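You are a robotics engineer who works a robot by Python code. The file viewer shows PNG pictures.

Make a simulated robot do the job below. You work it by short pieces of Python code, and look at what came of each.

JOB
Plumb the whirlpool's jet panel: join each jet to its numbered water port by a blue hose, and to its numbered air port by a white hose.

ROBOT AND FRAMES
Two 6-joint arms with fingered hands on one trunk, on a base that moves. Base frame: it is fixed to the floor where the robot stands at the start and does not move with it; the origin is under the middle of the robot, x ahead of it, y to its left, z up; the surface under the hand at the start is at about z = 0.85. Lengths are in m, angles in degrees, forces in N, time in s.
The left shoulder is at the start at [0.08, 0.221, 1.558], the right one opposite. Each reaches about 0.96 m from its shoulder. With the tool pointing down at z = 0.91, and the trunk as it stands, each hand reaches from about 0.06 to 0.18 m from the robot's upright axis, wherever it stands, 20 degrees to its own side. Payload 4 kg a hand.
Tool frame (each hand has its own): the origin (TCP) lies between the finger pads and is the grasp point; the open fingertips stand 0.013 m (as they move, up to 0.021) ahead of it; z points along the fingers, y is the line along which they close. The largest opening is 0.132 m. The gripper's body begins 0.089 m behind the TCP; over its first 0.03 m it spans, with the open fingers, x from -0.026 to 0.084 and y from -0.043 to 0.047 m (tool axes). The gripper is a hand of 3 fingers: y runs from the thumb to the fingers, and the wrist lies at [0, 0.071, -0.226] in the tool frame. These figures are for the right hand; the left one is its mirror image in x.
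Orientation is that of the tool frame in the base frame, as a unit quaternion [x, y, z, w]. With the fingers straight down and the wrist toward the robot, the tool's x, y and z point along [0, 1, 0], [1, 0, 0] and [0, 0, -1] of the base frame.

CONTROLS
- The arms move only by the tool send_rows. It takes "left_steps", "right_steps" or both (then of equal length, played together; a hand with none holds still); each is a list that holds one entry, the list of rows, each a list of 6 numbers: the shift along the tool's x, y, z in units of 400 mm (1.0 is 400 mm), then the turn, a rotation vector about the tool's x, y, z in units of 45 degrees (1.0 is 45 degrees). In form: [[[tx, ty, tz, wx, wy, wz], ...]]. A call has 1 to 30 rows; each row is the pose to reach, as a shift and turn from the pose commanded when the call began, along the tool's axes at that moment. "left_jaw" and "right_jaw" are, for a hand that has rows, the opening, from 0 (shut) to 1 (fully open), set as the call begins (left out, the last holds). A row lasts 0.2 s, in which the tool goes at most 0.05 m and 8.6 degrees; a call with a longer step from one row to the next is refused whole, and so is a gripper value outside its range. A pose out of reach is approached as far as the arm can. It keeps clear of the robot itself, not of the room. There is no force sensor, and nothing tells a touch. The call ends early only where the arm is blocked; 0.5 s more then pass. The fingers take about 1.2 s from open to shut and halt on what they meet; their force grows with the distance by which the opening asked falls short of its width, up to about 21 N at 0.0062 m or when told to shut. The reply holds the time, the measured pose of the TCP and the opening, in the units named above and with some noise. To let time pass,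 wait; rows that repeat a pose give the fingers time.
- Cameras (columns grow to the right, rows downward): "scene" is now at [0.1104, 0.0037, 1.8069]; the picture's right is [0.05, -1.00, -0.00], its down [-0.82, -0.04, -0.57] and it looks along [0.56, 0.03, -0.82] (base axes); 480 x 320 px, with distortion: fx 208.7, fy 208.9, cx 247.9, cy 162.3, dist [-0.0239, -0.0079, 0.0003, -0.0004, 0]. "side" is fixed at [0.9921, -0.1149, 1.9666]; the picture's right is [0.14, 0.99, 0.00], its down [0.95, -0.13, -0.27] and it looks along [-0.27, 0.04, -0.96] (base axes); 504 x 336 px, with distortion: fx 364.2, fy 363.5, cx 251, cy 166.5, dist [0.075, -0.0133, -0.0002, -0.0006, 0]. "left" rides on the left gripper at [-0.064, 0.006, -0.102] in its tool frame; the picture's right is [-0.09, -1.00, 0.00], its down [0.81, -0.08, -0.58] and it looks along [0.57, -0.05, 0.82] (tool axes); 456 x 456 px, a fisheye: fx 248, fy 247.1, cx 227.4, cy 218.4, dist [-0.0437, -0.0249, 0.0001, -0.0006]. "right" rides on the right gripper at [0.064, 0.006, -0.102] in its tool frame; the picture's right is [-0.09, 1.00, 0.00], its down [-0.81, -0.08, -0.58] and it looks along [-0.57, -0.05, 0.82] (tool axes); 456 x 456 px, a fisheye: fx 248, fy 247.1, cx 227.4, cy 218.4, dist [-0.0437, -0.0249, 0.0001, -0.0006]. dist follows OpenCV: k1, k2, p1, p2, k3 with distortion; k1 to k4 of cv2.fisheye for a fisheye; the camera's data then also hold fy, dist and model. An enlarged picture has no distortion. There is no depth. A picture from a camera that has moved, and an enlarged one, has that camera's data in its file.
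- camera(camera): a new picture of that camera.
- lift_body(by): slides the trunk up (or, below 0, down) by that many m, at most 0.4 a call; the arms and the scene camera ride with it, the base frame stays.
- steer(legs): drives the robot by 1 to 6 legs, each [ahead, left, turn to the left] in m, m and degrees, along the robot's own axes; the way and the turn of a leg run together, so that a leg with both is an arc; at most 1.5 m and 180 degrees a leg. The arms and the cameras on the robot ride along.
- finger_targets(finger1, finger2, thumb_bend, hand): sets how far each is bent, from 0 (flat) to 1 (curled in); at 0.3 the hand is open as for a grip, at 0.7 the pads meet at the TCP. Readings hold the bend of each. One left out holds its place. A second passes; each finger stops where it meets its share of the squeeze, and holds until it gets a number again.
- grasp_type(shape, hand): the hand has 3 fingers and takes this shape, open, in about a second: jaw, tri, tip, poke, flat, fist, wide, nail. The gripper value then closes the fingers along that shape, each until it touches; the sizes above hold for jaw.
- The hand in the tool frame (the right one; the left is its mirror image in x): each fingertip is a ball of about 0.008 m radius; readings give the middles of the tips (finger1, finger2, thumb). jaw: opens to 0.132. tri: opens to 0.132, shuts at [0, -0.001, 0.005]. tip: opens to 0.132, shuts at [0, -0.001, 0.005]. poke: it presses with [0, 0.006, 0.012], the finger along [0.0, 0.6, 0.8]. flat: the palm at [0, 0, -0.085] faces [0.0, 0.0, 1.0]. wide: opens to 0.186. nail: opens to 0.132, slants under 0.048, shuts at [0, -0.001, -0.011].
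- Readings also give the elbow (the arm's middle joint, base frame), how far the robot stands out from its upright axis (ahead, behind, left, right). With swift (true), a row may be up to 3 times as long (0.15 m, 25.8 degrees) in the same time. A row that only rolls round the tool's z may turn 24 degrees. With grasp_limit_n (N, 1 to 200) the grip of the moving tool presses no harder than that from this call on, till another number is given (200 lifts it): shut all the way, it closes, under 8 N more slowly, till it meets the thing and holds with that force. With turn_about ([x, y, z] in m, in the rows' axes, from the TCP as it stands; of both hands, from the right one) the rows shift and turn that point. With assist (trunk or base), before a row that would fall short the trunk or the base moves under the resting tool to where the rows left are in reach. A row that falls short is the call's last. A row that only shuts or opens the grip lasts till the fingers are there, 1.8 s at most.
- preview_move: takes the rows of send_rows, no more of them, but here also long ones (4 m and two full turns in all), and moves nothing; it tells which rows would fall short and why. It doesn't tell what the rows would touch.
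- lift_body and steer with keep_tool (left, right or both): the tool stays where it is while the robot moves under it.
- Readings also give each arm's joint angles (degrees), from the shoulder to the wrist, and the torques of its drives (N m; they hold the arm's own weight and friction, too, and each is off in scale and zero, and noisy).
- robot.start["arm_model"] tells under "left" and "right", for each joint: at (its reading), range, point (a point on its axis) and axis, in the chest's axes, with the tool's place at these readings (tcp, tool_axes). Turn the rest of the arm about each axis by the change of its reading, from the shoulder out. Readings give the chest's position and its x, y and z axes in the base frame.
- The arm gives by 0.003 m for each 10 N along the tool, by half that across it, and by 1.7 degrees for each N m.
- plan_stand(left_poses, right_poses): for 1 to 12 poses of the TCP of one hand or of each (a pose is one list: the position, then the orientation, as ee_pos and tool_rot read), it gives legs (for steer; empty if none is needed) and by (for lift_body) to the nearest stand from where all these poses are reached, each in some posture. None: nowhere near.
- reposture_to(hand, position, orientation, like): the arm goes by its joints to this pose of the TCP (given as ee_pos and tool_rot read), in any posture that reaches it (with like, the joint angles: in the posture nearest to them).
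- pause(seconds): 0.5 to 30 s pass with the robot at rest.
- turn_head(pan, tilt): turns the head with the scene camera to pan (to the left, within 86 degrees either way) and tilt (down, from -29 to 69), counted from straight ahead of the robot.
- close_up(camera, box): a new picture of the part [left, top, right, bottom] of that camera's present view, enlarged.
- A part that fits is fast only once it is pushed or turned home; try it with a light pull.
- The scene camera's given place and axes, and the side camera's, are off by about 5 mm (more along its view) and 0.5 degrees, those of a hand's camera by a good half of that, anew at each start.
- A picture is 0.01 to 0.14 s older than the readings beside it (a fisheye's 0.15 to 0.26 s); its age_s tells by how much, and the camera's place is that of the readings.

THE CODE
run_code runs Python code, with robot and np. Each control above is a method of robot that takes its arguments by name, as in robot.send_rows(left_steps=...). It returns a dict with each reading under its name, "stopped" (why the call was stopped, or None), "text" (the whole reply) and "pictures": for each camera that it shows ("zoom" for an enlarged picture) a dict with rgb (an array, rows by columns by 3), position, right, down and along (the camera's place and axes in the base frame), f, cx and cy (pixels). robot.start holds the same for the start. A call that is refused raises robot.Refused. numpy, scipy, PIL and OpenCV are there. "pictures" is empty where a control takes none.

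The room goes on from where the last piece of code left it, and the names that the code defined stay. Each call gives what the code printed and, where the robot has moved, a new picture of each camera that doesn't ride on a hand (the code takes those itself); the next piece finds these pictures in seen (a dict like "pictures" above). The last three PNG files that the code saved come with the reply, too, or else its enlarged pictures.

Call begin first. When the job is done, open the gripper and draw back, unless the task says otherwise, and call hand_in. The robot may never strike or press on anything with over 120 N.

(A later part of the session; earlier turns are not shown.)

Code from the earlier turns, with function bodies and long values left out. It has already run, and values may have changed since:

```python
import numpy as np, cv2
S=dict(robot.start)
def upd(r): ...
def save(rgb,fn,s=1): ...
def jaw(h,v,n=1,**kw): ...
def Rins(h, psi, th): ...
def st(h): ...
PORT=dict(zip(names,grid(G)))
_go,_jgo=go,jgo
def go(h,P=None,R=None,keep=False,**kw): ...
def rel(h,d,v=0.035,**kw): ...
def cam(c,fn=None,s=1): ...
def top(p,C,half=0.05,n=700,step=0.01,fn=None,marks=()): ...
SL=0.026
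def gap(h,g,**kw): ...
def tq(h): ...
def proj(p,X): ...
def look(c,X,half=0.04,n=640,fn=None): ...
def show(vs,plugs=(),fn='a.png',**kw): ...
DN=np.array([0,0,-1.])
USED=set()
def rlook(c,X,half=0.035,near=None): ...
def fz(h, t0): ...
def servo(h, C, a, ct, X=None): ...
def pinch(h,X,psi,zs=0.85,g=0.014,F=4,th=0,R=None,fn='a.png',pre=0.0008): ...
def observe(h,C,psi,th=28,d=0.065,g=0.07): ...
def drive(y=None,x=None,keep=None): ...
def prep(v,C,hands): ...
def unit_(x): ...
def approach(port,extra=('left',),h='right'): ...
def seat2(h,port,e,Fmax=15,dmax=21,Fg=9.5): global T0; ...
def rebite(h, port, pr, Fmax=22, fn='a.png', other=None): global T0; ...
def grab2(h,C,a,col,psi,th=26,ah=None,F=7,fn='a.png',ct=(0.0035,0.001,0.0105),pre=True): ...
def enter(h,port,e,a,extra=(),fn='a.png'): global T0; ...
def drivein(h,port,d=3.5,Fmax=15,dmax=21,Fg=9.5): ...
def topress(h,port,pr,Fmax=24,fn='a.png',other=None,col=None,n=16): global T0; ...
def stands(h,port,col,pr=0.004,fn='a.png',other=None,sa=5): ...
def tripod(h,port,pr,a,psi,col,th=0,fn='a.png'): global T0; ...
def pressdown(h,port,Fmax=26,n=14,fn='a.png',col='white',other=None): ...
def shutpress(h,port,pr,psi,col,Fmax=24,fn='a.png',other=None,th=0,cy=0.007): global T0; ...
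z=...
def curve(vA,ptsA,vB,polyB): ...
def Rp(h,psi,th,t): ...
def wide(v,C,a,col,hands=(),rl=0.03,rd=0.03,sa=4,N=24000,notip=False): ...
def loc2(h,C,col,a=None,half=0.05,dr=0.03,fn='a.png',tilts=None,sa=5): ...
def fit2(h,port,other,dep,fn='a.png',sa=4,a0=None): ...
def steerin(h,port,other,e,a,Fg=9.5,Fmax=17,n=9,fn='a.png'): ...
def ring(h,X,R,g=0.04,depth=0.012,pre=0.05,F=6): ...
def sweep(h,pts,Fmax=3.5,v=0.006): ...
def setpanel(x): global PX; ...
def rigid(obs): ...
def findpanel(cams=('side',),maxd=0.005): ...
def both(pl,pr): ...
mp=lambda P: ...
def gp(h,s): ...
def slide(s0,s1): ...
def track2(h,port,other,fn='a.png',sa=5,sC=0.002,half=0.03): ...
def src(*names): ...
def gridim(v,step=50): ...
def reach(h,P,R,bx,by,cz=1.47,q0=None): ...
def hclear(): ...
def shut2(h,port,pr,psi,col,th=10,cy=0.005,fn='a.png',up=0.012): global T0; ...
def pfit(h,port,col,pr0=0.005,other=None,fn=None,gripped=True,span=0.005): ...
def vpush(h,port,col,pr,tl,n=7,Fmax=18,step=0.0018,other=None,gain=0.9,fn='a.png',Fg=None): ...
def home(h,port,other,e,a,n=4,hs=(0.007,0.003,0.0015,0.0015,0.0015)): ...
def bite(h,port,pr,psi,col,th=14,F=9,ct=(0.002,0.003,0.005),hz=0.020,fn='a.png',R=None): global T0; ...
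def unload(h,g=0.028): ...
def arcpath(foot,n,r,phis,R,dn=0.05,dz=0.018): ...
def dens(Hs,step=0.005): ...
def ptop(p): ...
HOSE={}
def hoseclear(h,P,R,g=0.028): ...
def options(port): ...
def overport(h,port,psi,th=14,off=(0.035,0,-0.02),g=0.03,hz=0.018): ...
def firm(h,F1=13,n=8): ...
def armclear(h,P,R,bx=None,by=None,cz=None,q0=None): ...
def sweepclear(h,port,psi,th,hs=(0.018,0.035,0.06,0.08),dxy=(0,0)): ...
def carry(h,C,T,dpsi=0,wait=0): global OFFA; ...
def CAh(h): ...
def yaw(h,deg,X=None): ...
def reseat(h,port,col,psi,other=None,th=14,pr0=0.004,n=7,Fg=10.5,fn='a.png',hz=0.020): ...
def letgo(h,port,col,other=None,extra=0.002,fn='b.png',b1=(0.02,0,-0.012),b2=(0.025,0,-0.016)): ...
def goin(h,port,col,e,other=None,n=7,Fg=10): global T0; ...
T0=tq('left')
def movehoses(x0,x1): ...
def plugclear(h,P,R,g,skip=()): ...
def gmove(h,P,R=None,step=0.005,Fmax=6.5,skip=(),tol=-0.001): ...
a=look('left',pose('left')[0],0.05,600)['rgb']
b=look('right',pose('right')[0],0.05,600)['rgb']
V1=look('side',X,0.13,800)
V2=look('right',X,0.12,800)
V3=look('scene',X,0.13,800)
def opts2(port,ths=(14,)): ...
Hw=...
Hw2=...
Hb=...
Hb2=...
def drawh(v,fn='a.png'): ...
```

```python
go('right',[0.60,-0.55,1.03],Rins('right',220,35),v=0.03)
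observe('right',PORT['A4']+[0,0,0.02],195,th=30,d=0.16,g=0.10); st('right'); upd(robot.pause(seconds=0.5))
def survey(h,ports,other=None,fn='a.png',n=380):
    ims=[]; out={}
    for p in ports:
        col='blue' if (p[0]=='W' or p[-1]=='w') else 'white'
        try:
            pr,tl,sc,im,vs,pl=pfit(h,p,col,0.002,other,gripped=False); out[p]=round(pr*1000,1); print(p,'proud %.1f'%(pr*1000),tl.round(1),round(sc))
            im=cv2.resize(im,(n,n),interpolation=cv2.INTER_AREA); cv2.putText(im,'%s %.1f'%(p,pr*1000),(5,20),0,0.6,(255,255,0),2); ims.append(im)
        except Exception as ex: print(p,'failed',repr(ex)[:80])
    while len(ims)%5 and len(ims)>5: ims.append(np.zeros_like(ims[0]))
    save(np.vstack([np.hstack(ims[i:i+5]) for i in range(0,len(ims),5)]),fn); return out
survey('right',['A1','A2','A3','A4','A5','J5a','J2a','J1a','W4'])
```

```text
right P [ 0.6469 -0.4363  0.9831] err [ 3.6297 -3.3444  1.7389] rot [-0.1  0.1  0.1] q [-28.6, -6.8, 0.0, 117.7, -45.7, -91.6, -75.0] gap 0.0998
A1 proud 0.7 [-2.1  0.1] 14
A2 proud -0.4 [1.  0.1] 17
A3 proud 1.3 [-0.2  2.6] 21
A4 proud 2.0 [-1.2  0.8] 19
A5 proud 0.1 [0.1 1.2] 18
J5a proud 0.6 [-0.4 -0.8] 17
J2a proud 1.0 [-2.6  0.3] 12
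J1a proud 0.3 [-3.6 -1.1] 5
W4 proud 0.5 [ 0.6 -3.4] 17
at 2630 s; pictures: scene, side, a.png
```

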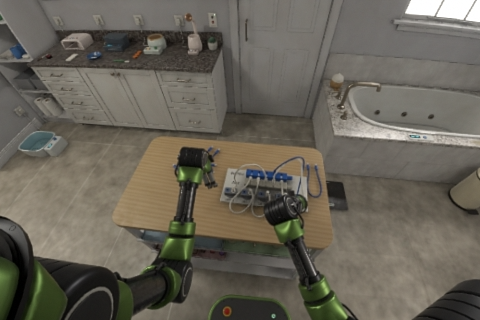

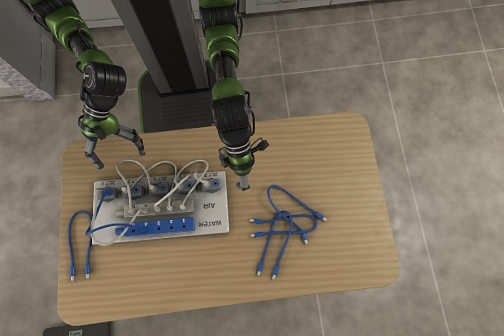

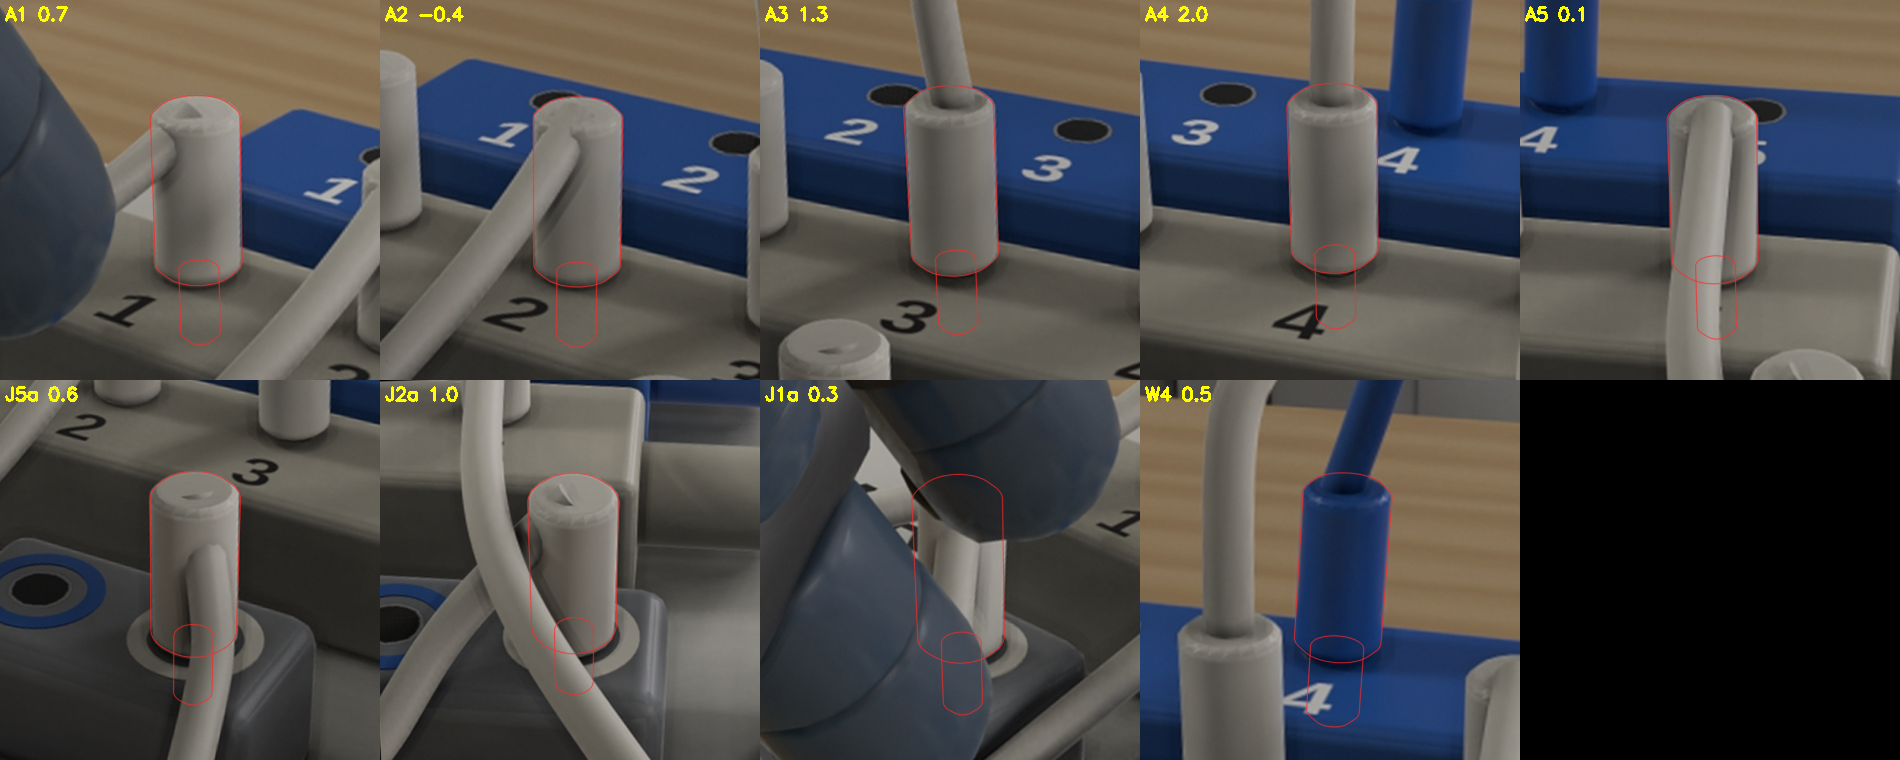

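```python
def path(h,port,psi,th,hz,offs,g=0.028):
    s=1 if h=='right' else -1; R=Rins(h,psi,th); u=np.array([np.cos(np.radians(psi)),np.sin(np.radians(psi)),0]); out=[]
    for d,z in offs:
        P=PORT[port]+[0,0,hz+z]+u*d-R@[s*0.002,0.003,0.005]; U=port in USED; USED.discard(port); c=hoseclear(h,P,R,g)
        if U: USED.add(port)
        print((d,z),{k:v for k,v in c.items() if v<8}); out.append(P)
    return out,R
ps,R=path('right','A4',214,16,0.023,[(0.08,0.04),(0.05,0.025),(0.03,0.012),(0.015,0.005),(0,0)])
gap('right',0.028,grasp_limit_n=10)
go('right',ps[0],R,v=0.02); gmove('right',ps[2],step=0.008,skip=('A4',)); gmove('right',ps[3],skip=('A4',))
a=look('right',PORT['A4']+[0,0,0.03],0.06,700)['rgb']; b=look('side',PORT['A4'],0.12,700)['rgb']; save(np.hstack([a,b]),'a.png')
```

```text
(0.08, 0.04) {}
(0.05, 0.025) {}
(0.03, 0.012) {'L5': 0, 'plug': 3}
(0.015, 0.005) {'L5': -2, 'plug': -2}
(0, 0) {'W3': -2, 'plug': -1}
Traceback (most recent call last):
  File "code369", line 10, in <module>
    go('right',ps[0],R,v=0.02); gmove('right',ps[2],step=0.008,skip=('A4',)); gmove('right',ps[3],skip=('A4',))
                                                                              ~~~~~^^^^^^^^^^^^^^^^^^^^^^^^^^^^
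  File "code339", line 16, in gmove
    if w[0]<min(tol,c0-0.0005): raise Short('path meets plug %s by %.1f mm'%(w[1],w[0]*1000))
                                ^^^^^^^^^^^^^^^^^^^^^^^^^^^^^^^^^^^^^^^^^^^^^^^^^^^^^^^^^^^^^
Short: path meets plug A5 by -5.8 mm
at 2639 s; pictures: scene, side
```

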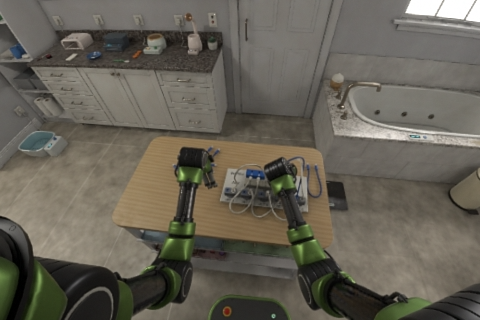

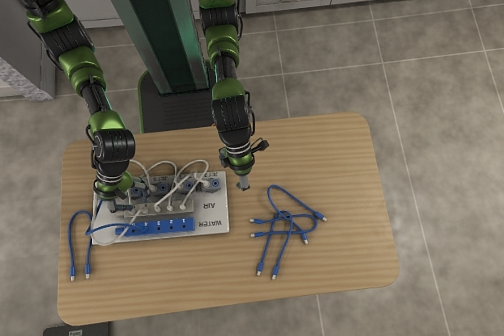

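```python
gap('right',0.022,grasp_limit_n=10)
ps,R=path('right','A4',214,16,0.023,[(0.028,0.018),(0.012,0.016),(0.003,0.012),(0,0)],g=0.022)
gmove('right',ps[0],skip=('A4',)); gmove('right',ps[1],skip=('A4',))
a=look('right',PORT['A4']+[0,0,0.03],0.06,700)['rgb']; b=look('side',PORT['A4'],0.12,700)['rgb']; save(np.hstack([a,b]),'a.png')
```

```text
(0.028, 0.018) {'L5': 6}
(0.012, 0.016) {'W4': 6}
(0.003, 0.012) {'W3': 2}
(0, 0) {'W3': -1, 'plug': 0}
at 2644 s; pictures: scene, side, a.png
```

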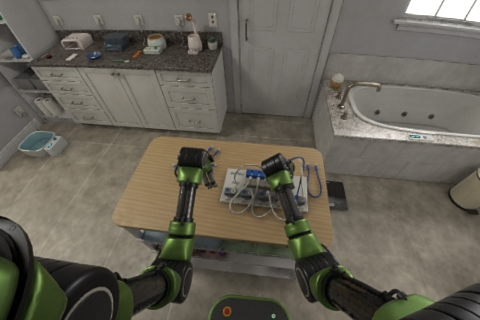

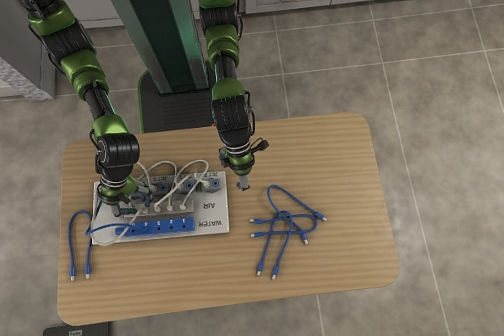

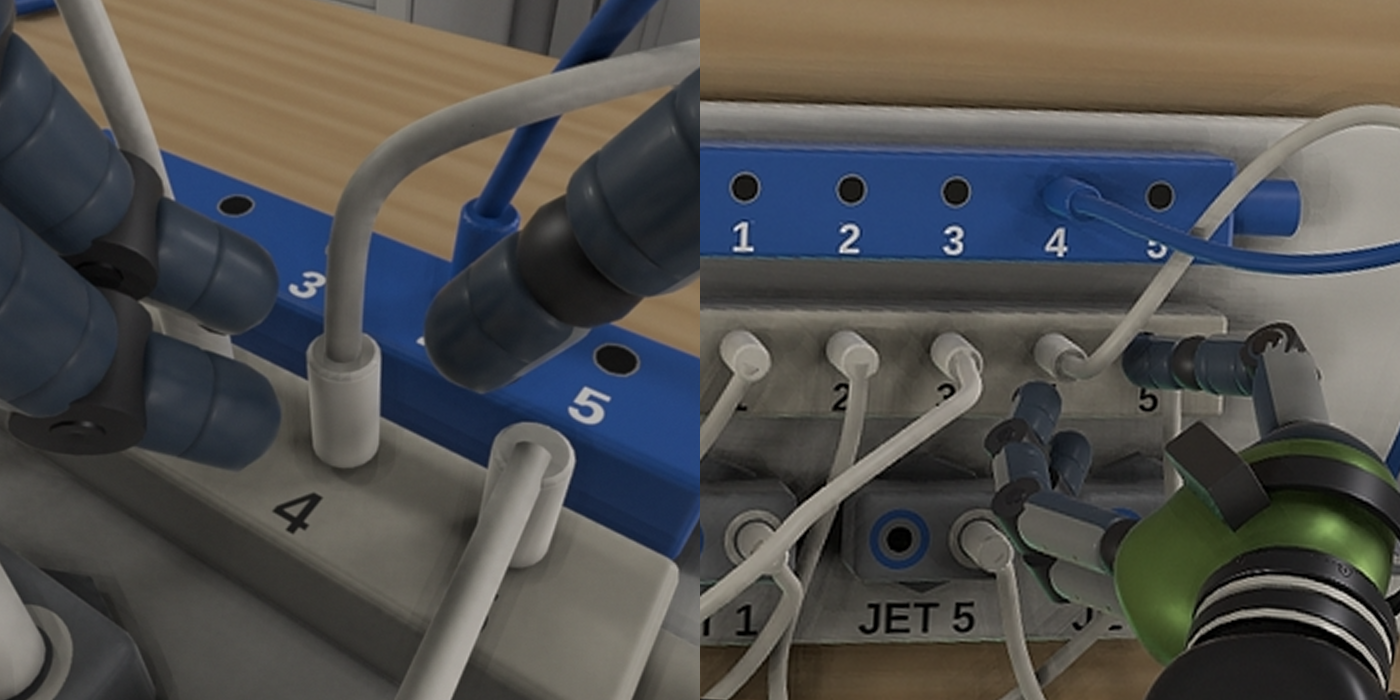

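```python
def bite2(h,port,pr,col,R,F=9,ct=(0.002,0.003,0.005),hz=0.020,fn=None):
    global T0
    s=1 if h=='right' else -1; ct=np.array(ct)*[s,1,1]; X=PORT[port]+[0,0,pr+hz]
    Ta=tq(h); _go(h,X-R@ct+[0,0,0.009],R,v=0.006,w=4)
    d,m=servo(h,X+[0,0,0.009],DN,ct); print('servo',(d*1000).round(1),m,fz(h,Ta)); rel(h,d*0.6*(np.linalg.norm(d)<0.006)+[0,0,-0.009],v=0.004)
    for i in range(3):
        upd(robot.pause(seconds=0.5)); d,m=servo(h,X,DN,ct); print('servo',(d*1000).round(1),m,fz(h,Ta))
        if np.linalg.norm(d)<0.0013 or i==2: break
        assert np.linalg.norm(d)<0.007
        rel(h,d*0.6,v=0.004)
    T0=tq(h); v0=rlook(h,PORT[port]+[0,0,0.016],0.03)
    jaw(h,0,n=7,grasp_limit_n=F); print((np.array(S[h+'_fingertips'])*1000).round(1).tolist(),fz(h,T0))
    if fn: show([v0,rlook(h,PORT[port]+[0,0,0.016],0.03)],[(PORT[port]+[0,0,SL/2+pr],DN,col)],fn)
bite2('right','A4',0.002,'white',R,fn='b.png')
pr,tl,sc,im,_,_=pfit('right','A4','white',0.002); print('bitten %.1f'%(pr*1000),tl.round(1),round(sc))
pr,tl=vpush('right','A4','white',pr,tl,n=6,Fmax=18,step=0.0025,gain=0.8,Fg=10.5)
```

```text
servo [-0.3 -2.4 -0.4] 3 [-0.4 -0.5 -0.3]
servo [ 0.9 -0.6 -0. ] 3 [ 1.  -0.6 -1.6]
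[[11.9, 11.0, 5.2], [-12.2, 6.6, 4.1], [0.1, -10.8, 4.0]] [ 0.  -1.  -0.4]
bitten 1.6 [-4.   3.3] 3
pr 1.2 lean [-3.1  4.6] sc 2 F [-1.  -0.1  4.1] err [-2.5  2.5  1.3] [[12.0, 11.0, 5.0], [-12.0, 5.0, 3.0], [1.0, -9.0, 3.0]]
pr 1.1 lean [-2.3  4.1] sc 3 F [-2.2 -0.1  6.9] err [-3.1  2.8  3.9] [[12.0, 11.0, 5.0], [-12.0, 5.0, 3.0], [1.0, -9.0, 3.0]]
pr 1.2 lean [-4.5  2.5] sc 5 F [-5.1  0.2 10.7] err [-2.   4.4  5.4] [[12.0, 12.0, 4.0], [-12.0, 5.0, 3.0], [0.0, -8.0, 3.0]]
pr -0.4 lean [-4.2  1.4] sc 5 F [-6.4  1.3 12. ] err [-2.8  2.9  6.7] [[12.0, 12.0, 4.0], [-12.0, 5.0, 3.0], [0.0, -8.0, 3.0]]
at 2654 s; pictures: scene, side, b.png, a.png
```

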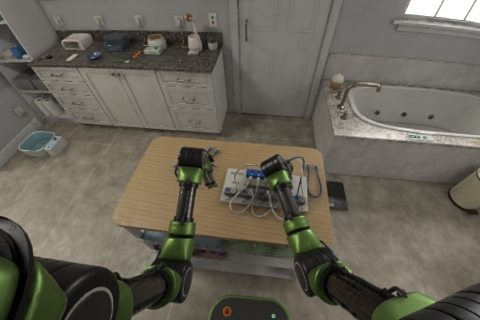

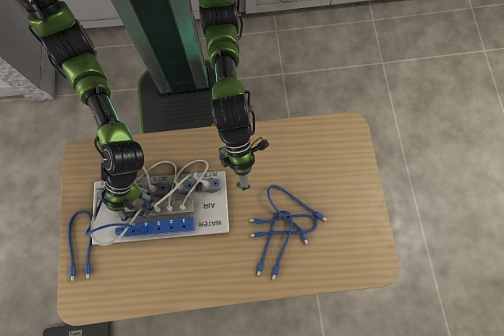

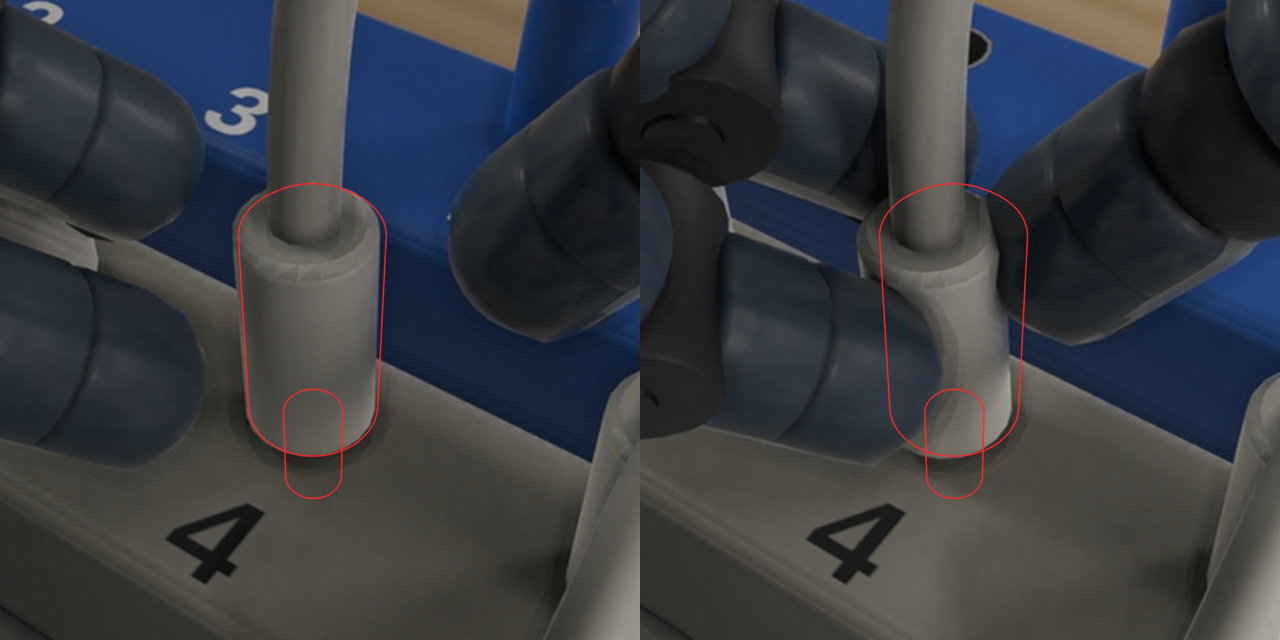

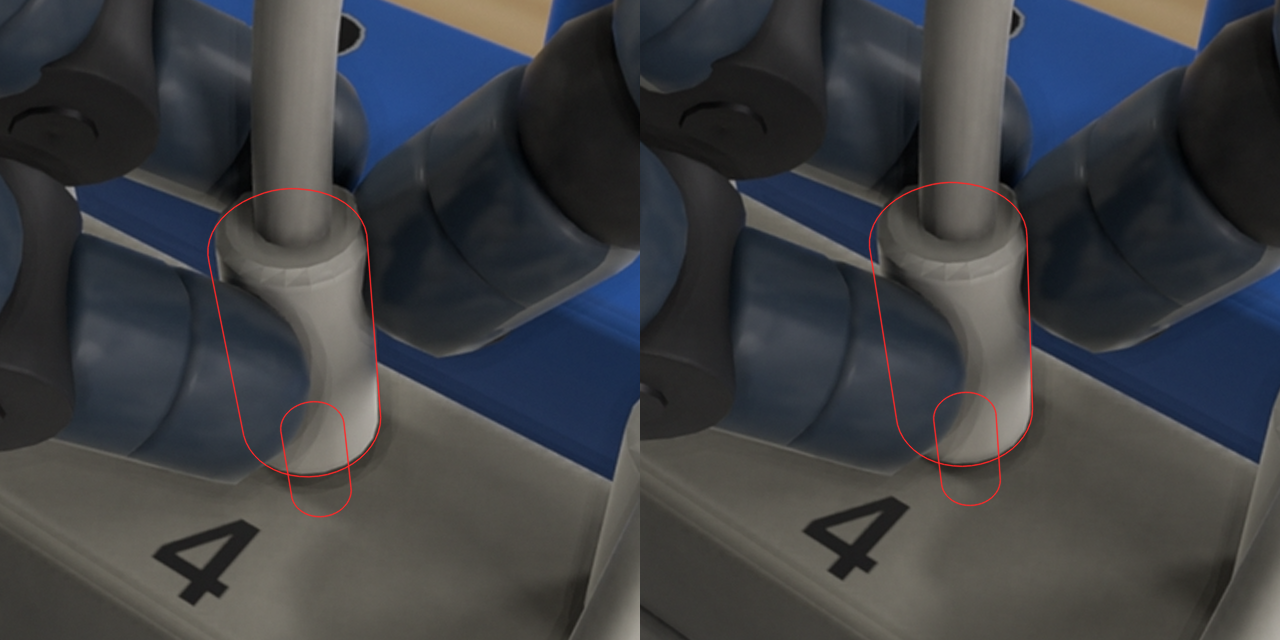

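```python
rel('right',[-0.001,0.0005,-0.002],v=0.002); print(fz('right',T0)); rel('right',[0,0,-0.0015],v=0.002); print(fz('right',T0))
unload('right',0.022)
gmove('right',ps[2],skip=('A4',)); gmove('right',ps[1],skip=('A4',)); gmove('right',ps[0],skip=('A4',))
survey('right',['A4','A5'])
```

```text
[-5.7  0.9 13.7]
[-5.9 -0.3 14.6]
unloaded 0.4 [[12.0, 19.0, 5.0], [-12.0, 19.0, 5.0], [-0.0, -20.0, 4.0]]
A4 proud -0.7 [-0.8  1.8] 20
A5 proud -0.0 [0.1 0.7] 12
at 2666 s; pictures: scene, side, a.png
```

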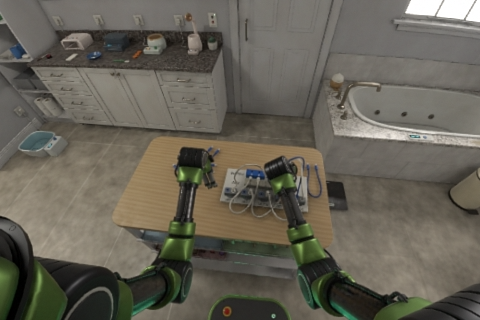

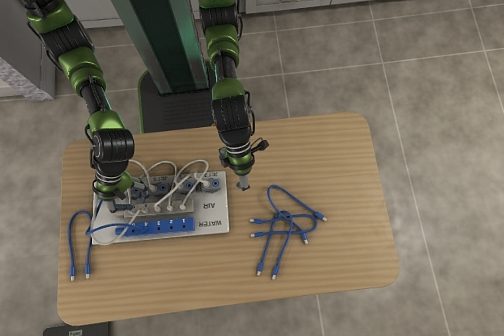

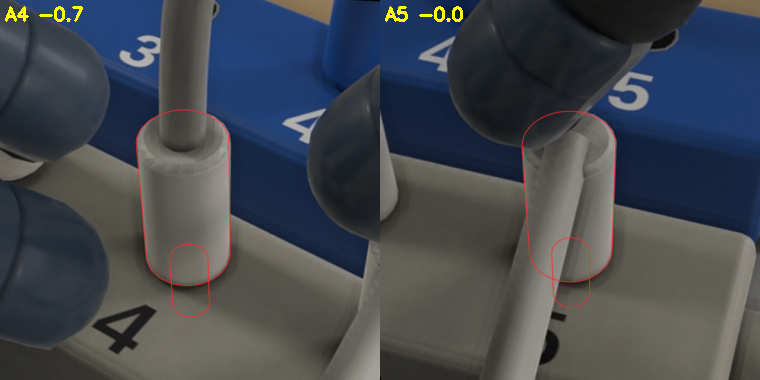

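```python
gmove('right',ps[0]+[-0.05,-0.02,0.03],step=0.012)
for psi in (240,250,260):
    print(psi); path('right','A3',psi,14,0.022,[(0.02,0.13),(0.015,0.10),(0.015,0.07),(0.012,0.04),(0.008,0.025),(0.003,0.012),(0,0)],g=0.022)
```

```text
240
(0.02, 0.13) {}
(0.015, 0.1) {}
(0.015, 0.07) {'W3': 6}
(0.012, 0.04) {'W3': 2}
(0.008, 0.025) {'W3': 4, 'W4': 7}
(0.003, 0.012) {'W3': 7}
(0, 0) {'L2': 7, 'plug': 4}
250
(0.02, 0.13) {}
(0.015, 0.1) {}
(0.015, 0.07) {}
(0.012, 0.04) {'W3': 3}
(0.008, 0.025) {'W3': 4}
(0.003, 0.012) {'W3': 7}
(0, 0) {'plug': 7}
260
(0.02, 0.13) {}
(0.015, 0.1) {}
(0.015, 0.07) {}
(0.012, 0.04) {'W3': 4}
(0.008, 0.025) {'W3': 4}
(0.003, 0.012) {'W3': 7}
(0, 0) {}
at 2670 s; pictures: scene, side
```

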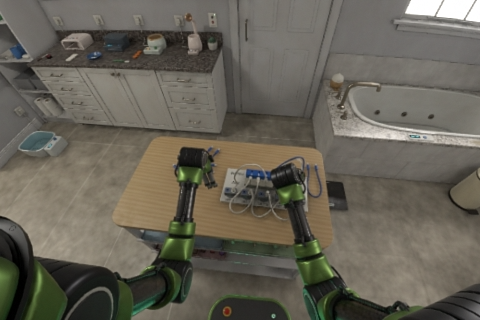

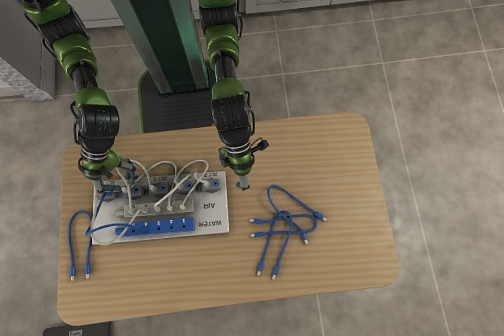

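```python
ps,R=path('right','A3',255,14,0.022,[(0.025,0.13),(0.02,0.07),(0.014,0.04),(0.008,0.022),(0.003,0.012),(0,0)],g=0.022)
go('right',[0.71,-0.42,1.06],Rins('right',235,14),v=0.03); go('right',ps[0],R,v=0.03)
gmove('right',ps[1],step=0.015,skip=('A3',)); gmove('right',ps[2],step=0.01,skip=('A3',)); gmove('right',ps[3],step=0.01,skip=('A3',))
a=look('right',PORT['A3']+[0,0,0.03],0.06,700)['rgb']; b=look('side',PORT['A3'],0.12,700)['rgb']; save(np.hstack([a,b]),'a.png')
```

```text
(0.025, 0.13) {}
(0.02, 0.07) {}
(0.014, 0.04) {'W3': 4}
(0.008, 0.022) {'W3': 4}
(0.003, 0.012) {'W3': 7}
(0, 0) {}
at 2681 s; pictures: scene, side, a.png
```

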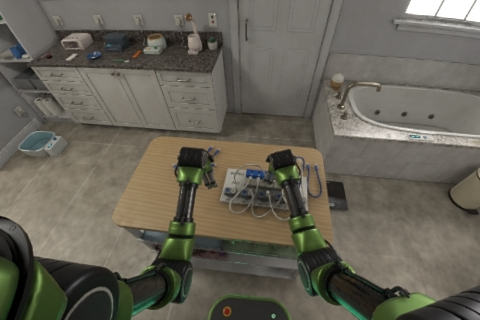

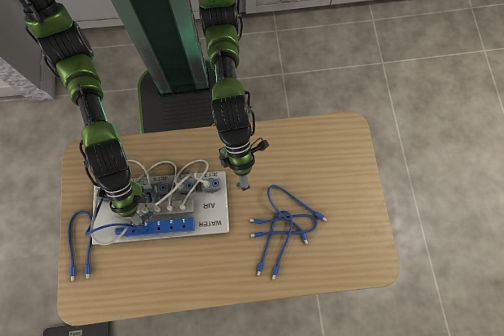

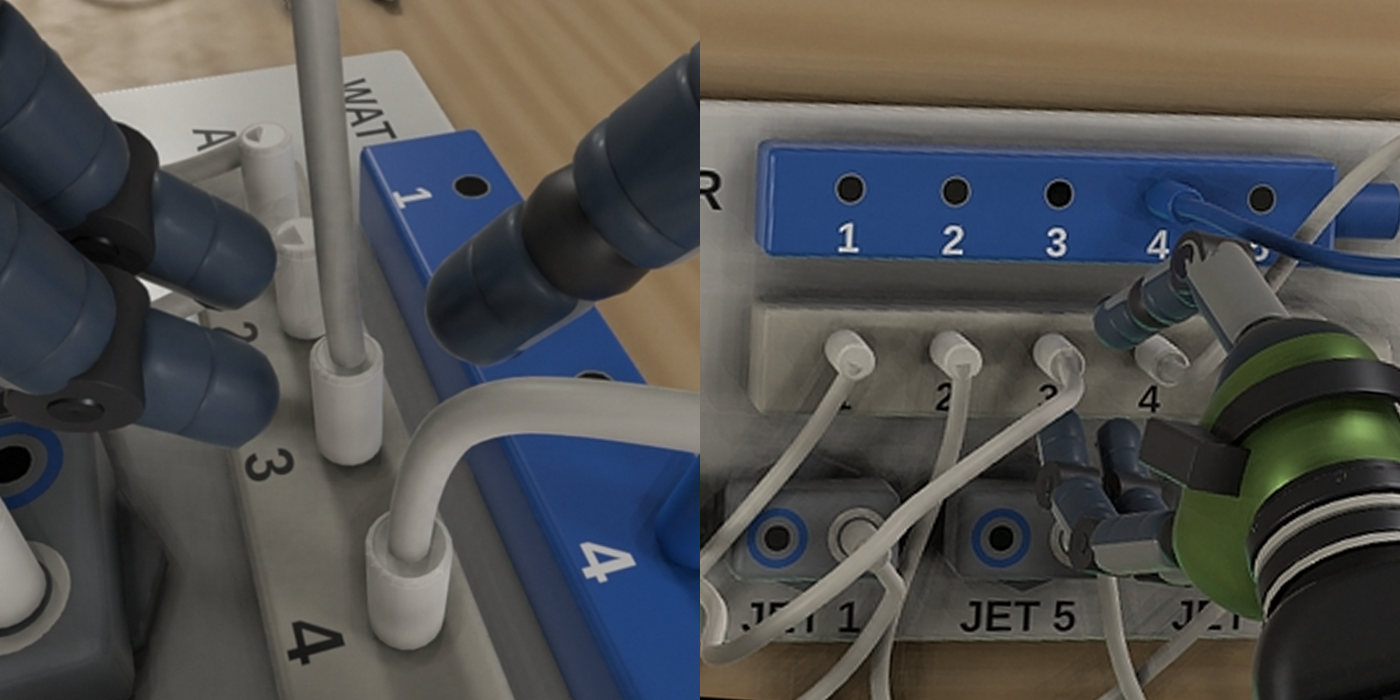

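```python
bite2('right','A3',0.0013,'white',R,fn='b.png')
jaw('right',0,n=2,grasp_limit_n=10.5); firm('right',F1=15,n=7)
unload('right',0.022)
gmove('right',ps[4],skip=('A3',)); gmove('right',ps[3],skip=('A3',))
survey('right',['A3','A4'])
```

```text
servo [ 4.1  4.4 -2.2] 4 [ 0.2 -0.1 -0.6]
servo [ 2.3  3.7 -0.1] 4 [ 1.3  0.2 -1.6]
servo [ 4.3 -1.  -1.5] 4 [ 1.3  0.3 -2.1]
servo [-1.2 -1.7 -1.2] 4 [ 1.   0.2 -1.4]
[[12.1, 12.2, 5.1], [-12.2, 3.3, 3.5], [0.2, -9.4, 2.1]] [-0.8 -0.3 -1.4]
[[-1.2, 0.1, 3.3], [-2.1, -0.7, 5.8], [-2.4, -1.1, 9.1], [-2.9, -1.8, 9.5], [-2.4, -1.9, 12.1], [-4.9, -3.4, 13.6], [-4.7, -3.1, 13.4]]
unloaded 1.5 [[11.0, 18.0, 6.0], [-12.0, 19.0, 5.0], [0.0, -20.0, 4.0]]
A3 proud 0.1 [-1.2  1.1] 19
A4 proud 0.3 [-1.9  0.9] 19
at 2702 s; pictures: scene, side, b.png, a.png
```

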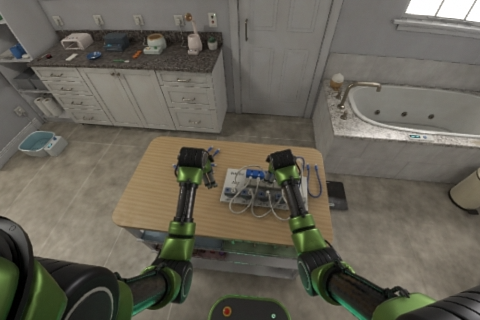

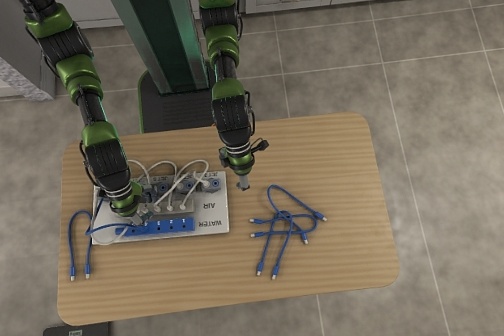

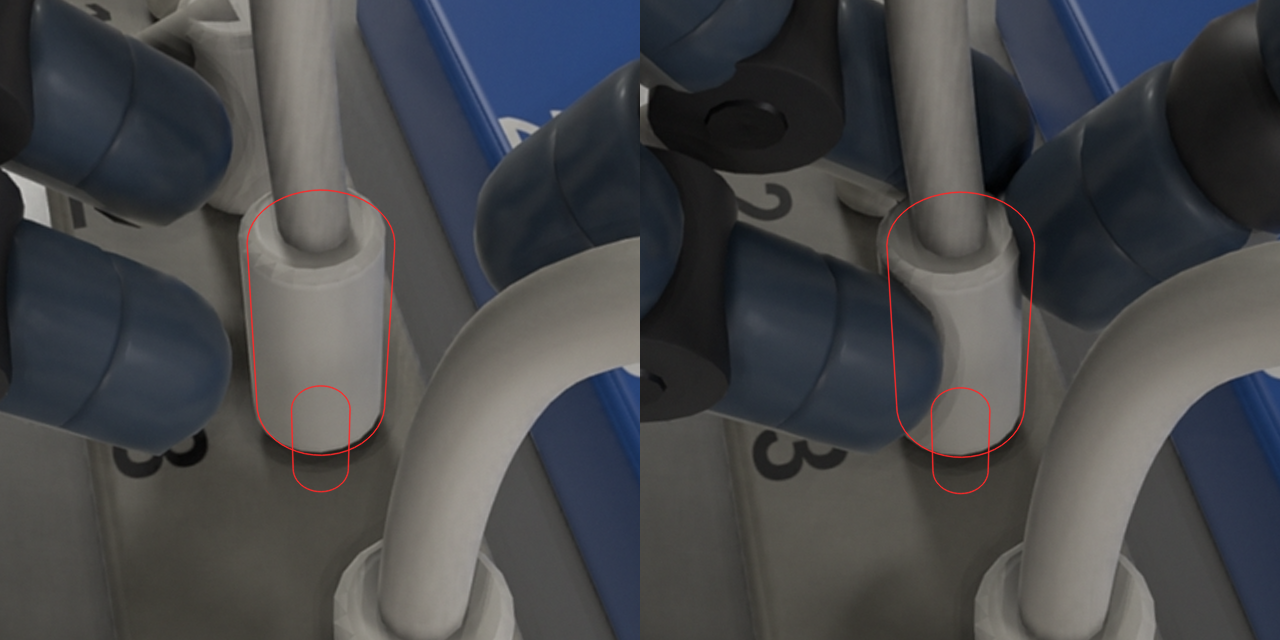

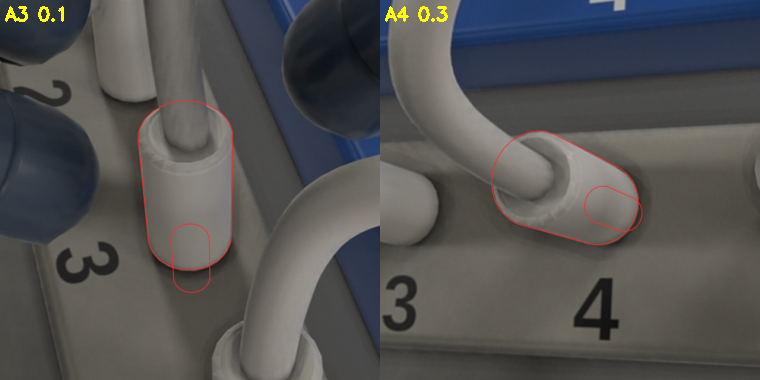

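```python
gmove('right',ps[2],step=0.008,skip=('A3',)); gmove('right',ps[1],step=0.012); gmove('right',ps[0]+[0,0,0.02],step=0.02)
go('right',[0.68,-0.50,1.12],Rins('right',225,14),v=0.04)
findpanel(('side',))
Pp=np.array([0.865,-0.6285,0.8635]); Rp=Rins('right',180,0)
for cz in (1.47,1.42,1.37):
  for by in (-0.45,-0.55):
    print(cz,by,'pick',reach('right',Pp,Rp,0.19,by,cz))
    for P,th in ((PORT['W5']+[0,0,0.025],18),(np.array([0.915,-0.42,0.975]),25)):
        print('   W5',armclear('left',P,Rins('left',55,th),0.19,by,cz,q0=[-10,30,0,60,0,-60,140]))
    print('   hold',reach('right',[0.87,-0.47,1.19],Rins('right',235,32),0.19,by,cz))
```

```text
panel [-0.0015  0.0047  0.1753] 0.04 8 ['J2w', 'J5w', 'J1w', 'J3w', 'W5', 'W3', 'W2', 'W1']
1.47 -0.45 pick (array([-11.,  45.,   0.,  26., -40., -82., -70.]), np.float64(0.0), 24)
   W5 (array([-12.,  31.,   0.,  59.,  33., -61., 155.]), np.float64(0.0), 17, {'B4': 118, 'W3': 54, 'W4': 139, 'L5': 187, 'L2': 166, 'L1': 171}, array([ 0.49, -0.27,  1.17]))
   W5 (array([ -7.,  50.,   0.,  33.,  43., -60., 147.]), np.float64(0.0), 25, {'B4': 189, 'W3': 111, 'W4': 212, 'L5': 263, 'L2': 230, 'L1': 228}, array([ 0.58, -0.26,  1.26]))
   hold (array([ -17.,   31.,    0.,  104.,  -14.,  -87., -122.]), np.float64(0.0001), 28)
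1.47 -0.55 pick (array([-19.,  54.,   0.,  10., -37., -81., -59.]), np.float64(0.0185), 8)
   W5 (array([ -1.,  29.,   0.,  63.,  37., -68., 146.]), np.float64(0.0), 26, {'B4': 118, 'W3': 57, 'W4': 139, 'L5': 186, 'L2': 166, 'L1': 171}, array([ 0.48, -0.33,  1.16]))
   W5 (array([  2.,  49.,   0.,  36.,  44., -68., 141.]), np.float64(0.0), 31, {'B4': 185, 'W3': 110, 'W4': 208, 'L5': 258, 'L2': 228, 'L1': 227}, array([ 0.58, -0.31,  1.25]))
   hold (array([ -27.,   35.,    0.,   95.,  -22.,  -86., -114.]), np.float64(0.0), 29)
1.42 -0.45 pick (array([-10.,  40.,   0.,  46., -39., -93., -79.]), np.float64(0.0001), 22)
   W5 (array([-12.,  31.,   0.,  68.,  31., -68., 160.]), np.float64(0.0), 12, {'B4': 118, 'W3': 45, 'W4': 139, 'L5': 179, 'L2': 162, 'L1': 161}, array([ 0.49, -0.27,  1.12]))
   W5 (array([ -7.,  48.,   0.,  46.,  39., -68., 154.]), np.float64(0.0001), 18, {'B4': 184, 'W3': 84, 'W4': 204, 'L5': 247, 'L2': 217, 'L1': 214}, array([ 0.57, -0.26,  1.2 ]))
   hold (array([ -17.,   36.,    0.,  105.,  -14.,  -93., -124.]), np.float64(0.0), 22)
1.42 -0.55 pick (array([-19.,  48.,   0.,  29., -37., -92., -67.]), np.float64(0.0001), 23)
   W5 (array([ -1.,  29.,   0.,  72.,  35., -75., 151.]), np.float64(0.0), 21, {'B4': 118, 'W3': 50, 'W4': 137, 'L5': 172, 'L2': 162, 'L1': 161}, array([ 0.48, -0.33,  1.11]))
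   W5 (array([  2.,  47.,   0.,  48.,  42., -75., 148.]), np.float64(0.0), 24, {'B4': 177, 'W3': 87, 'W4': 197, 'L5': 236, 'L2': 213, 'L1': 213}, array([ 0.57, -0.31,  1.19]))
   hold (array([ -27.,   40.,    0.,   97.,  -22.,  -91., -116.]), np.float64(0.0), 24)
1.37 -0.45 pick (array([ -10.,   38.,    0.,   56.,  -40., -100.,  -85.]), np.float64(0.0), 15)
   W5 (array([-12.,  32.,   0.,  75.,  29., -75., 164.]), np.float64(0.0), 8, {'B4': 118, 'W3': 35, 'W4': 137, 'L5': 163, 'L2': 155, 'L1': 144}, array([ 0.49, -0.27,  1.07]))
   W5 (array([ -7.,  48.,   0.,  54.,  38., -75., 160.]), np.float64(0.0), 12, {'B4': 178, 'W3': 61, 'W4': 193, 'L5': 222, 'L2': 200, 'L1': 192}, array([ 0.57, -0.26,  1.15]))
   hold (array([ -17.,   41.,    0.,  106.,  -15.,  -99., -125.]), np.float64(0.0), 16)
1.37 -0.55 pick (array([ -19.,   44.,    0.,   45.,  -38., -102.,  -75.]), np.float64(0.0), 13)
   W5 (array([ -1.,  30.,   0.,  78.,  34., -81., 156.]), np.float64(0.0), 16, {'B4': 117, 'W3': 42, 'W4': 133, 'L5': 154, 'L2': 154, 'L1': 145}, array([ 0.49, -0.33,  1.06]))
   W5 (array([  2.,  47.,   0.,  55.,  41., -81., 153.]), np.float64(0.0001), 19, {'B4': 168, 'W3': 66, 'W4': 183, 'L5': 209, 'L2': 196, 'L1': 189}, array([ 0.57, -0.31,  1.14]))
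   hold (array([ -27.,   45.,    0.,   97.,  -22.,  -96., -118.]), np.float64(0.0), 19)
at 2712 s; pictures: scene, side, 6321_zoom.png, 6324_zoom.png, 6327_zoom.png
```

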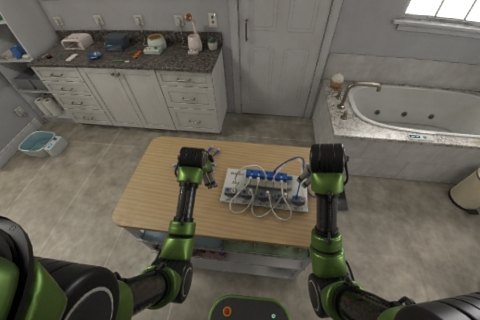

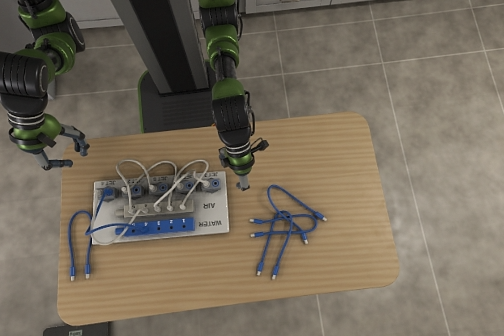

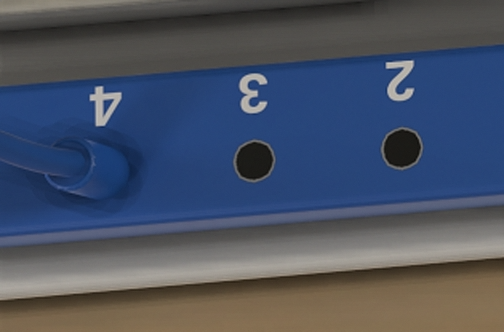

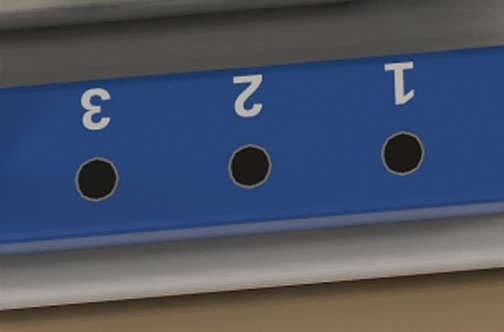

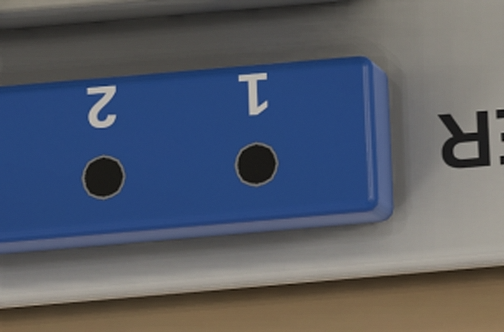

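```python
go('left',[0.66,-0.02,1.12],Rins('left',125,8),v=0.05)
go('right',[0.66,-0.50,1.12],Rins('right',200,5),v=0.05)
drive(-0.46,0.183)
print(S['chest position'])
gap('right',0.03,grasp_limit_n=10)
go('right',[0.80,-0.64,1.08],Rins('right',180,0),v=0.05); go('right',[0.865,-0.632,0.925],Rins('right',180,0),v=0.03); st('right')
upd(robot.pause(seconds=0.5))
p=cam('right'); z=look('right',[0.885,-0.62,0.853],0.06,900); top(z,[0.89,-0.62,0.8535],0.05,900,fn='a.png')
```

```text
Traceback (most recent call last):
  File "code377", line 2, in <module>
    go('right',[0.66,-0.50,1.12],Rins('right',200,5),v=0.05)
    ~~^^^^^^^^^^^^^^^^^^^^^^^^^^^^^^^^^^^^^^^^^^^^^^^^^^^^^^
  File "code17", line 5, in go
    return _go(h,P,R,**kw)
  File "code10", line 7, in go
    if not ok: raise Short('model says unreachable %s'%q.round())
               ^^^^^^^^^^^^^^^^^^^^^^^^^^^^^^^^^^^^^^^^^^^^^^^^^^
Short: model says unreachable [ -16.   17.    0.  120.  -47. -115. -122.]
at 2713 s; pictures: scene, side
```

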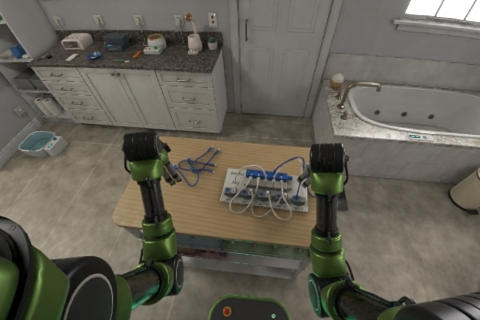

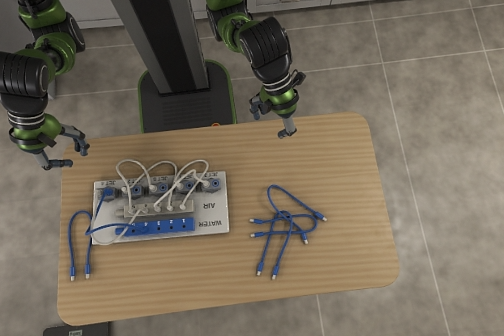

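```python
drive(-0.46,0.183)
print(S['chest position']); st('right')
gap('right',0.03,grasp_limit_n=10)
go('right',[0.78,-0.65,1.04],Rins('right',200,12),v=0.05); go('right',[0.84,-0.64,0.97],Rins('right',182,3),v=0.04); go('right',[0.865,-0.632,0.925],Rins('right',180,0),v=0.03); st('right')
upd(robot.pause(seconds=0.5))
z=look('right',[0.885,-0.62,0.853],0.06,900); top(z,[0.89,-0.62,0.8535],0.05,900,fn='a.png')
```

```text
drive None [0.1796, -0.4559, -0.1]
[0.1867, -0.4581, 1.4683]
right P [ 0.7106 -0.6277  1.1174] err [0. 0. 0.] rot [0. 0. 0.] q [-10.1, 10.6, 0.0, 127.8, -25.3, -102.0, -133.5] gap 0.0219
right P [ 0.8654 -0.6324  0.9251] err [ 0.4 -0.4  0.1] rot [-0.2 -0.1 -0.1] q [-11.5, 39.8, 0.0, 47.6, -39.5, -95.2, -79.4] gap 0.0293
at 2720 s; pictures: scene, side, a.png
```

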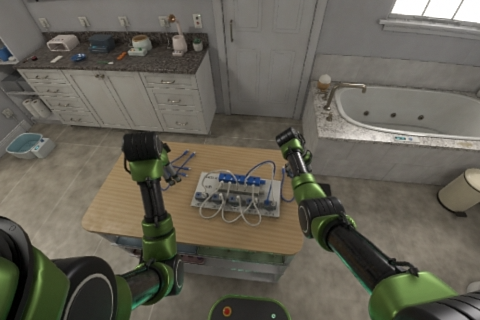

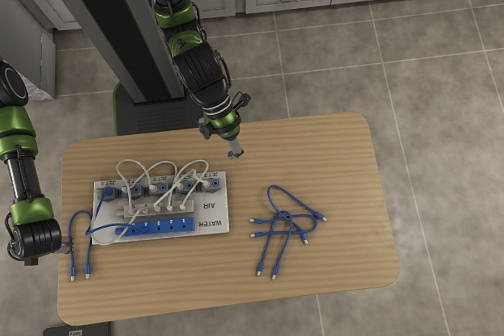

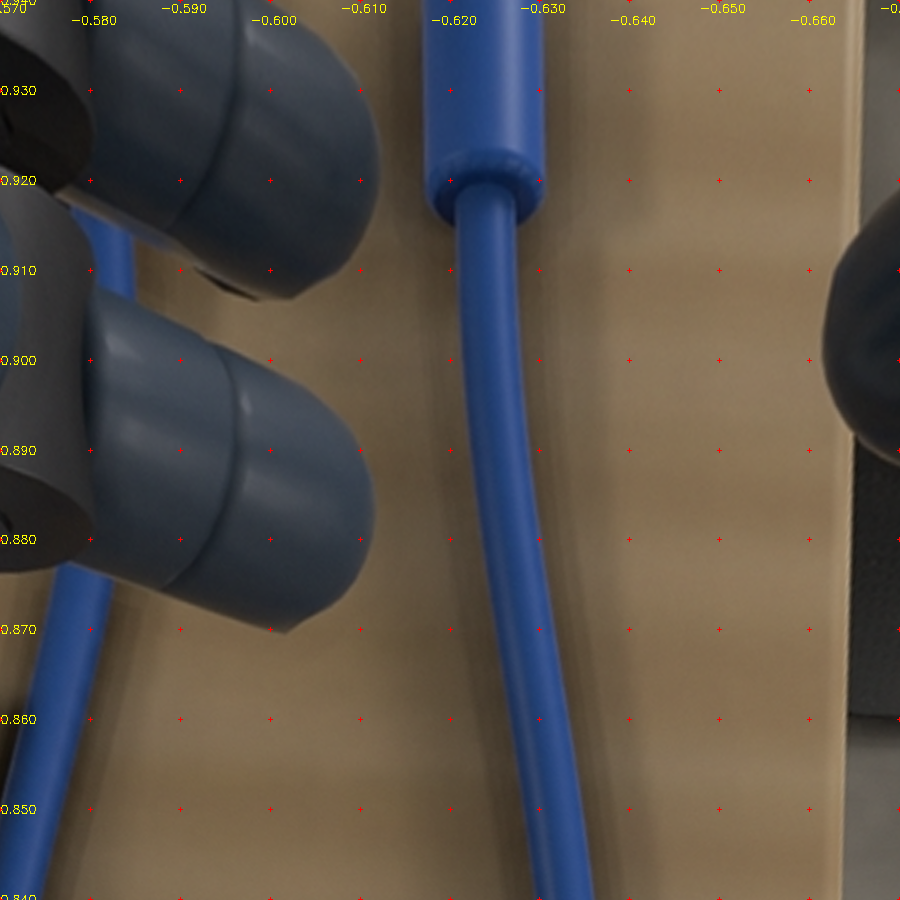

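```python
pinch('right',(0.864,-0.6292),188,g=0.015,pre=0.0015); st('right')
```

```text
[ 0.8639 -0.6267  0.8666] [[0.0122, 0.0065, 0.0069], [-0.0115, 0.0062, 0.0061], [-0.0005, -0.0117, 0.0066]]
[ 0.8625 -0.6274  0.8659] [[0.0121, 0.0073, 0.0075], [-0.012, 0.0081, 0.0064], [-0.0001, -0.0109, 0.005]]
0.0 [[0.0121, 0.0073, 0.0075], [-0.012, 0.0081, 0.0064], [-0.0001, -0.0109, 0.005]]
right P [ 0.8627 -0.6293  0.8834] err [-1.09  0.88 -0.4 ] rot [0.1 0.  0. ] q [-11.9, 38.9, 0.0, 42.2, -40.0, -85.4, -81.4] gap 0.0
at 2734 s; pictures: scene, side, a.png
```

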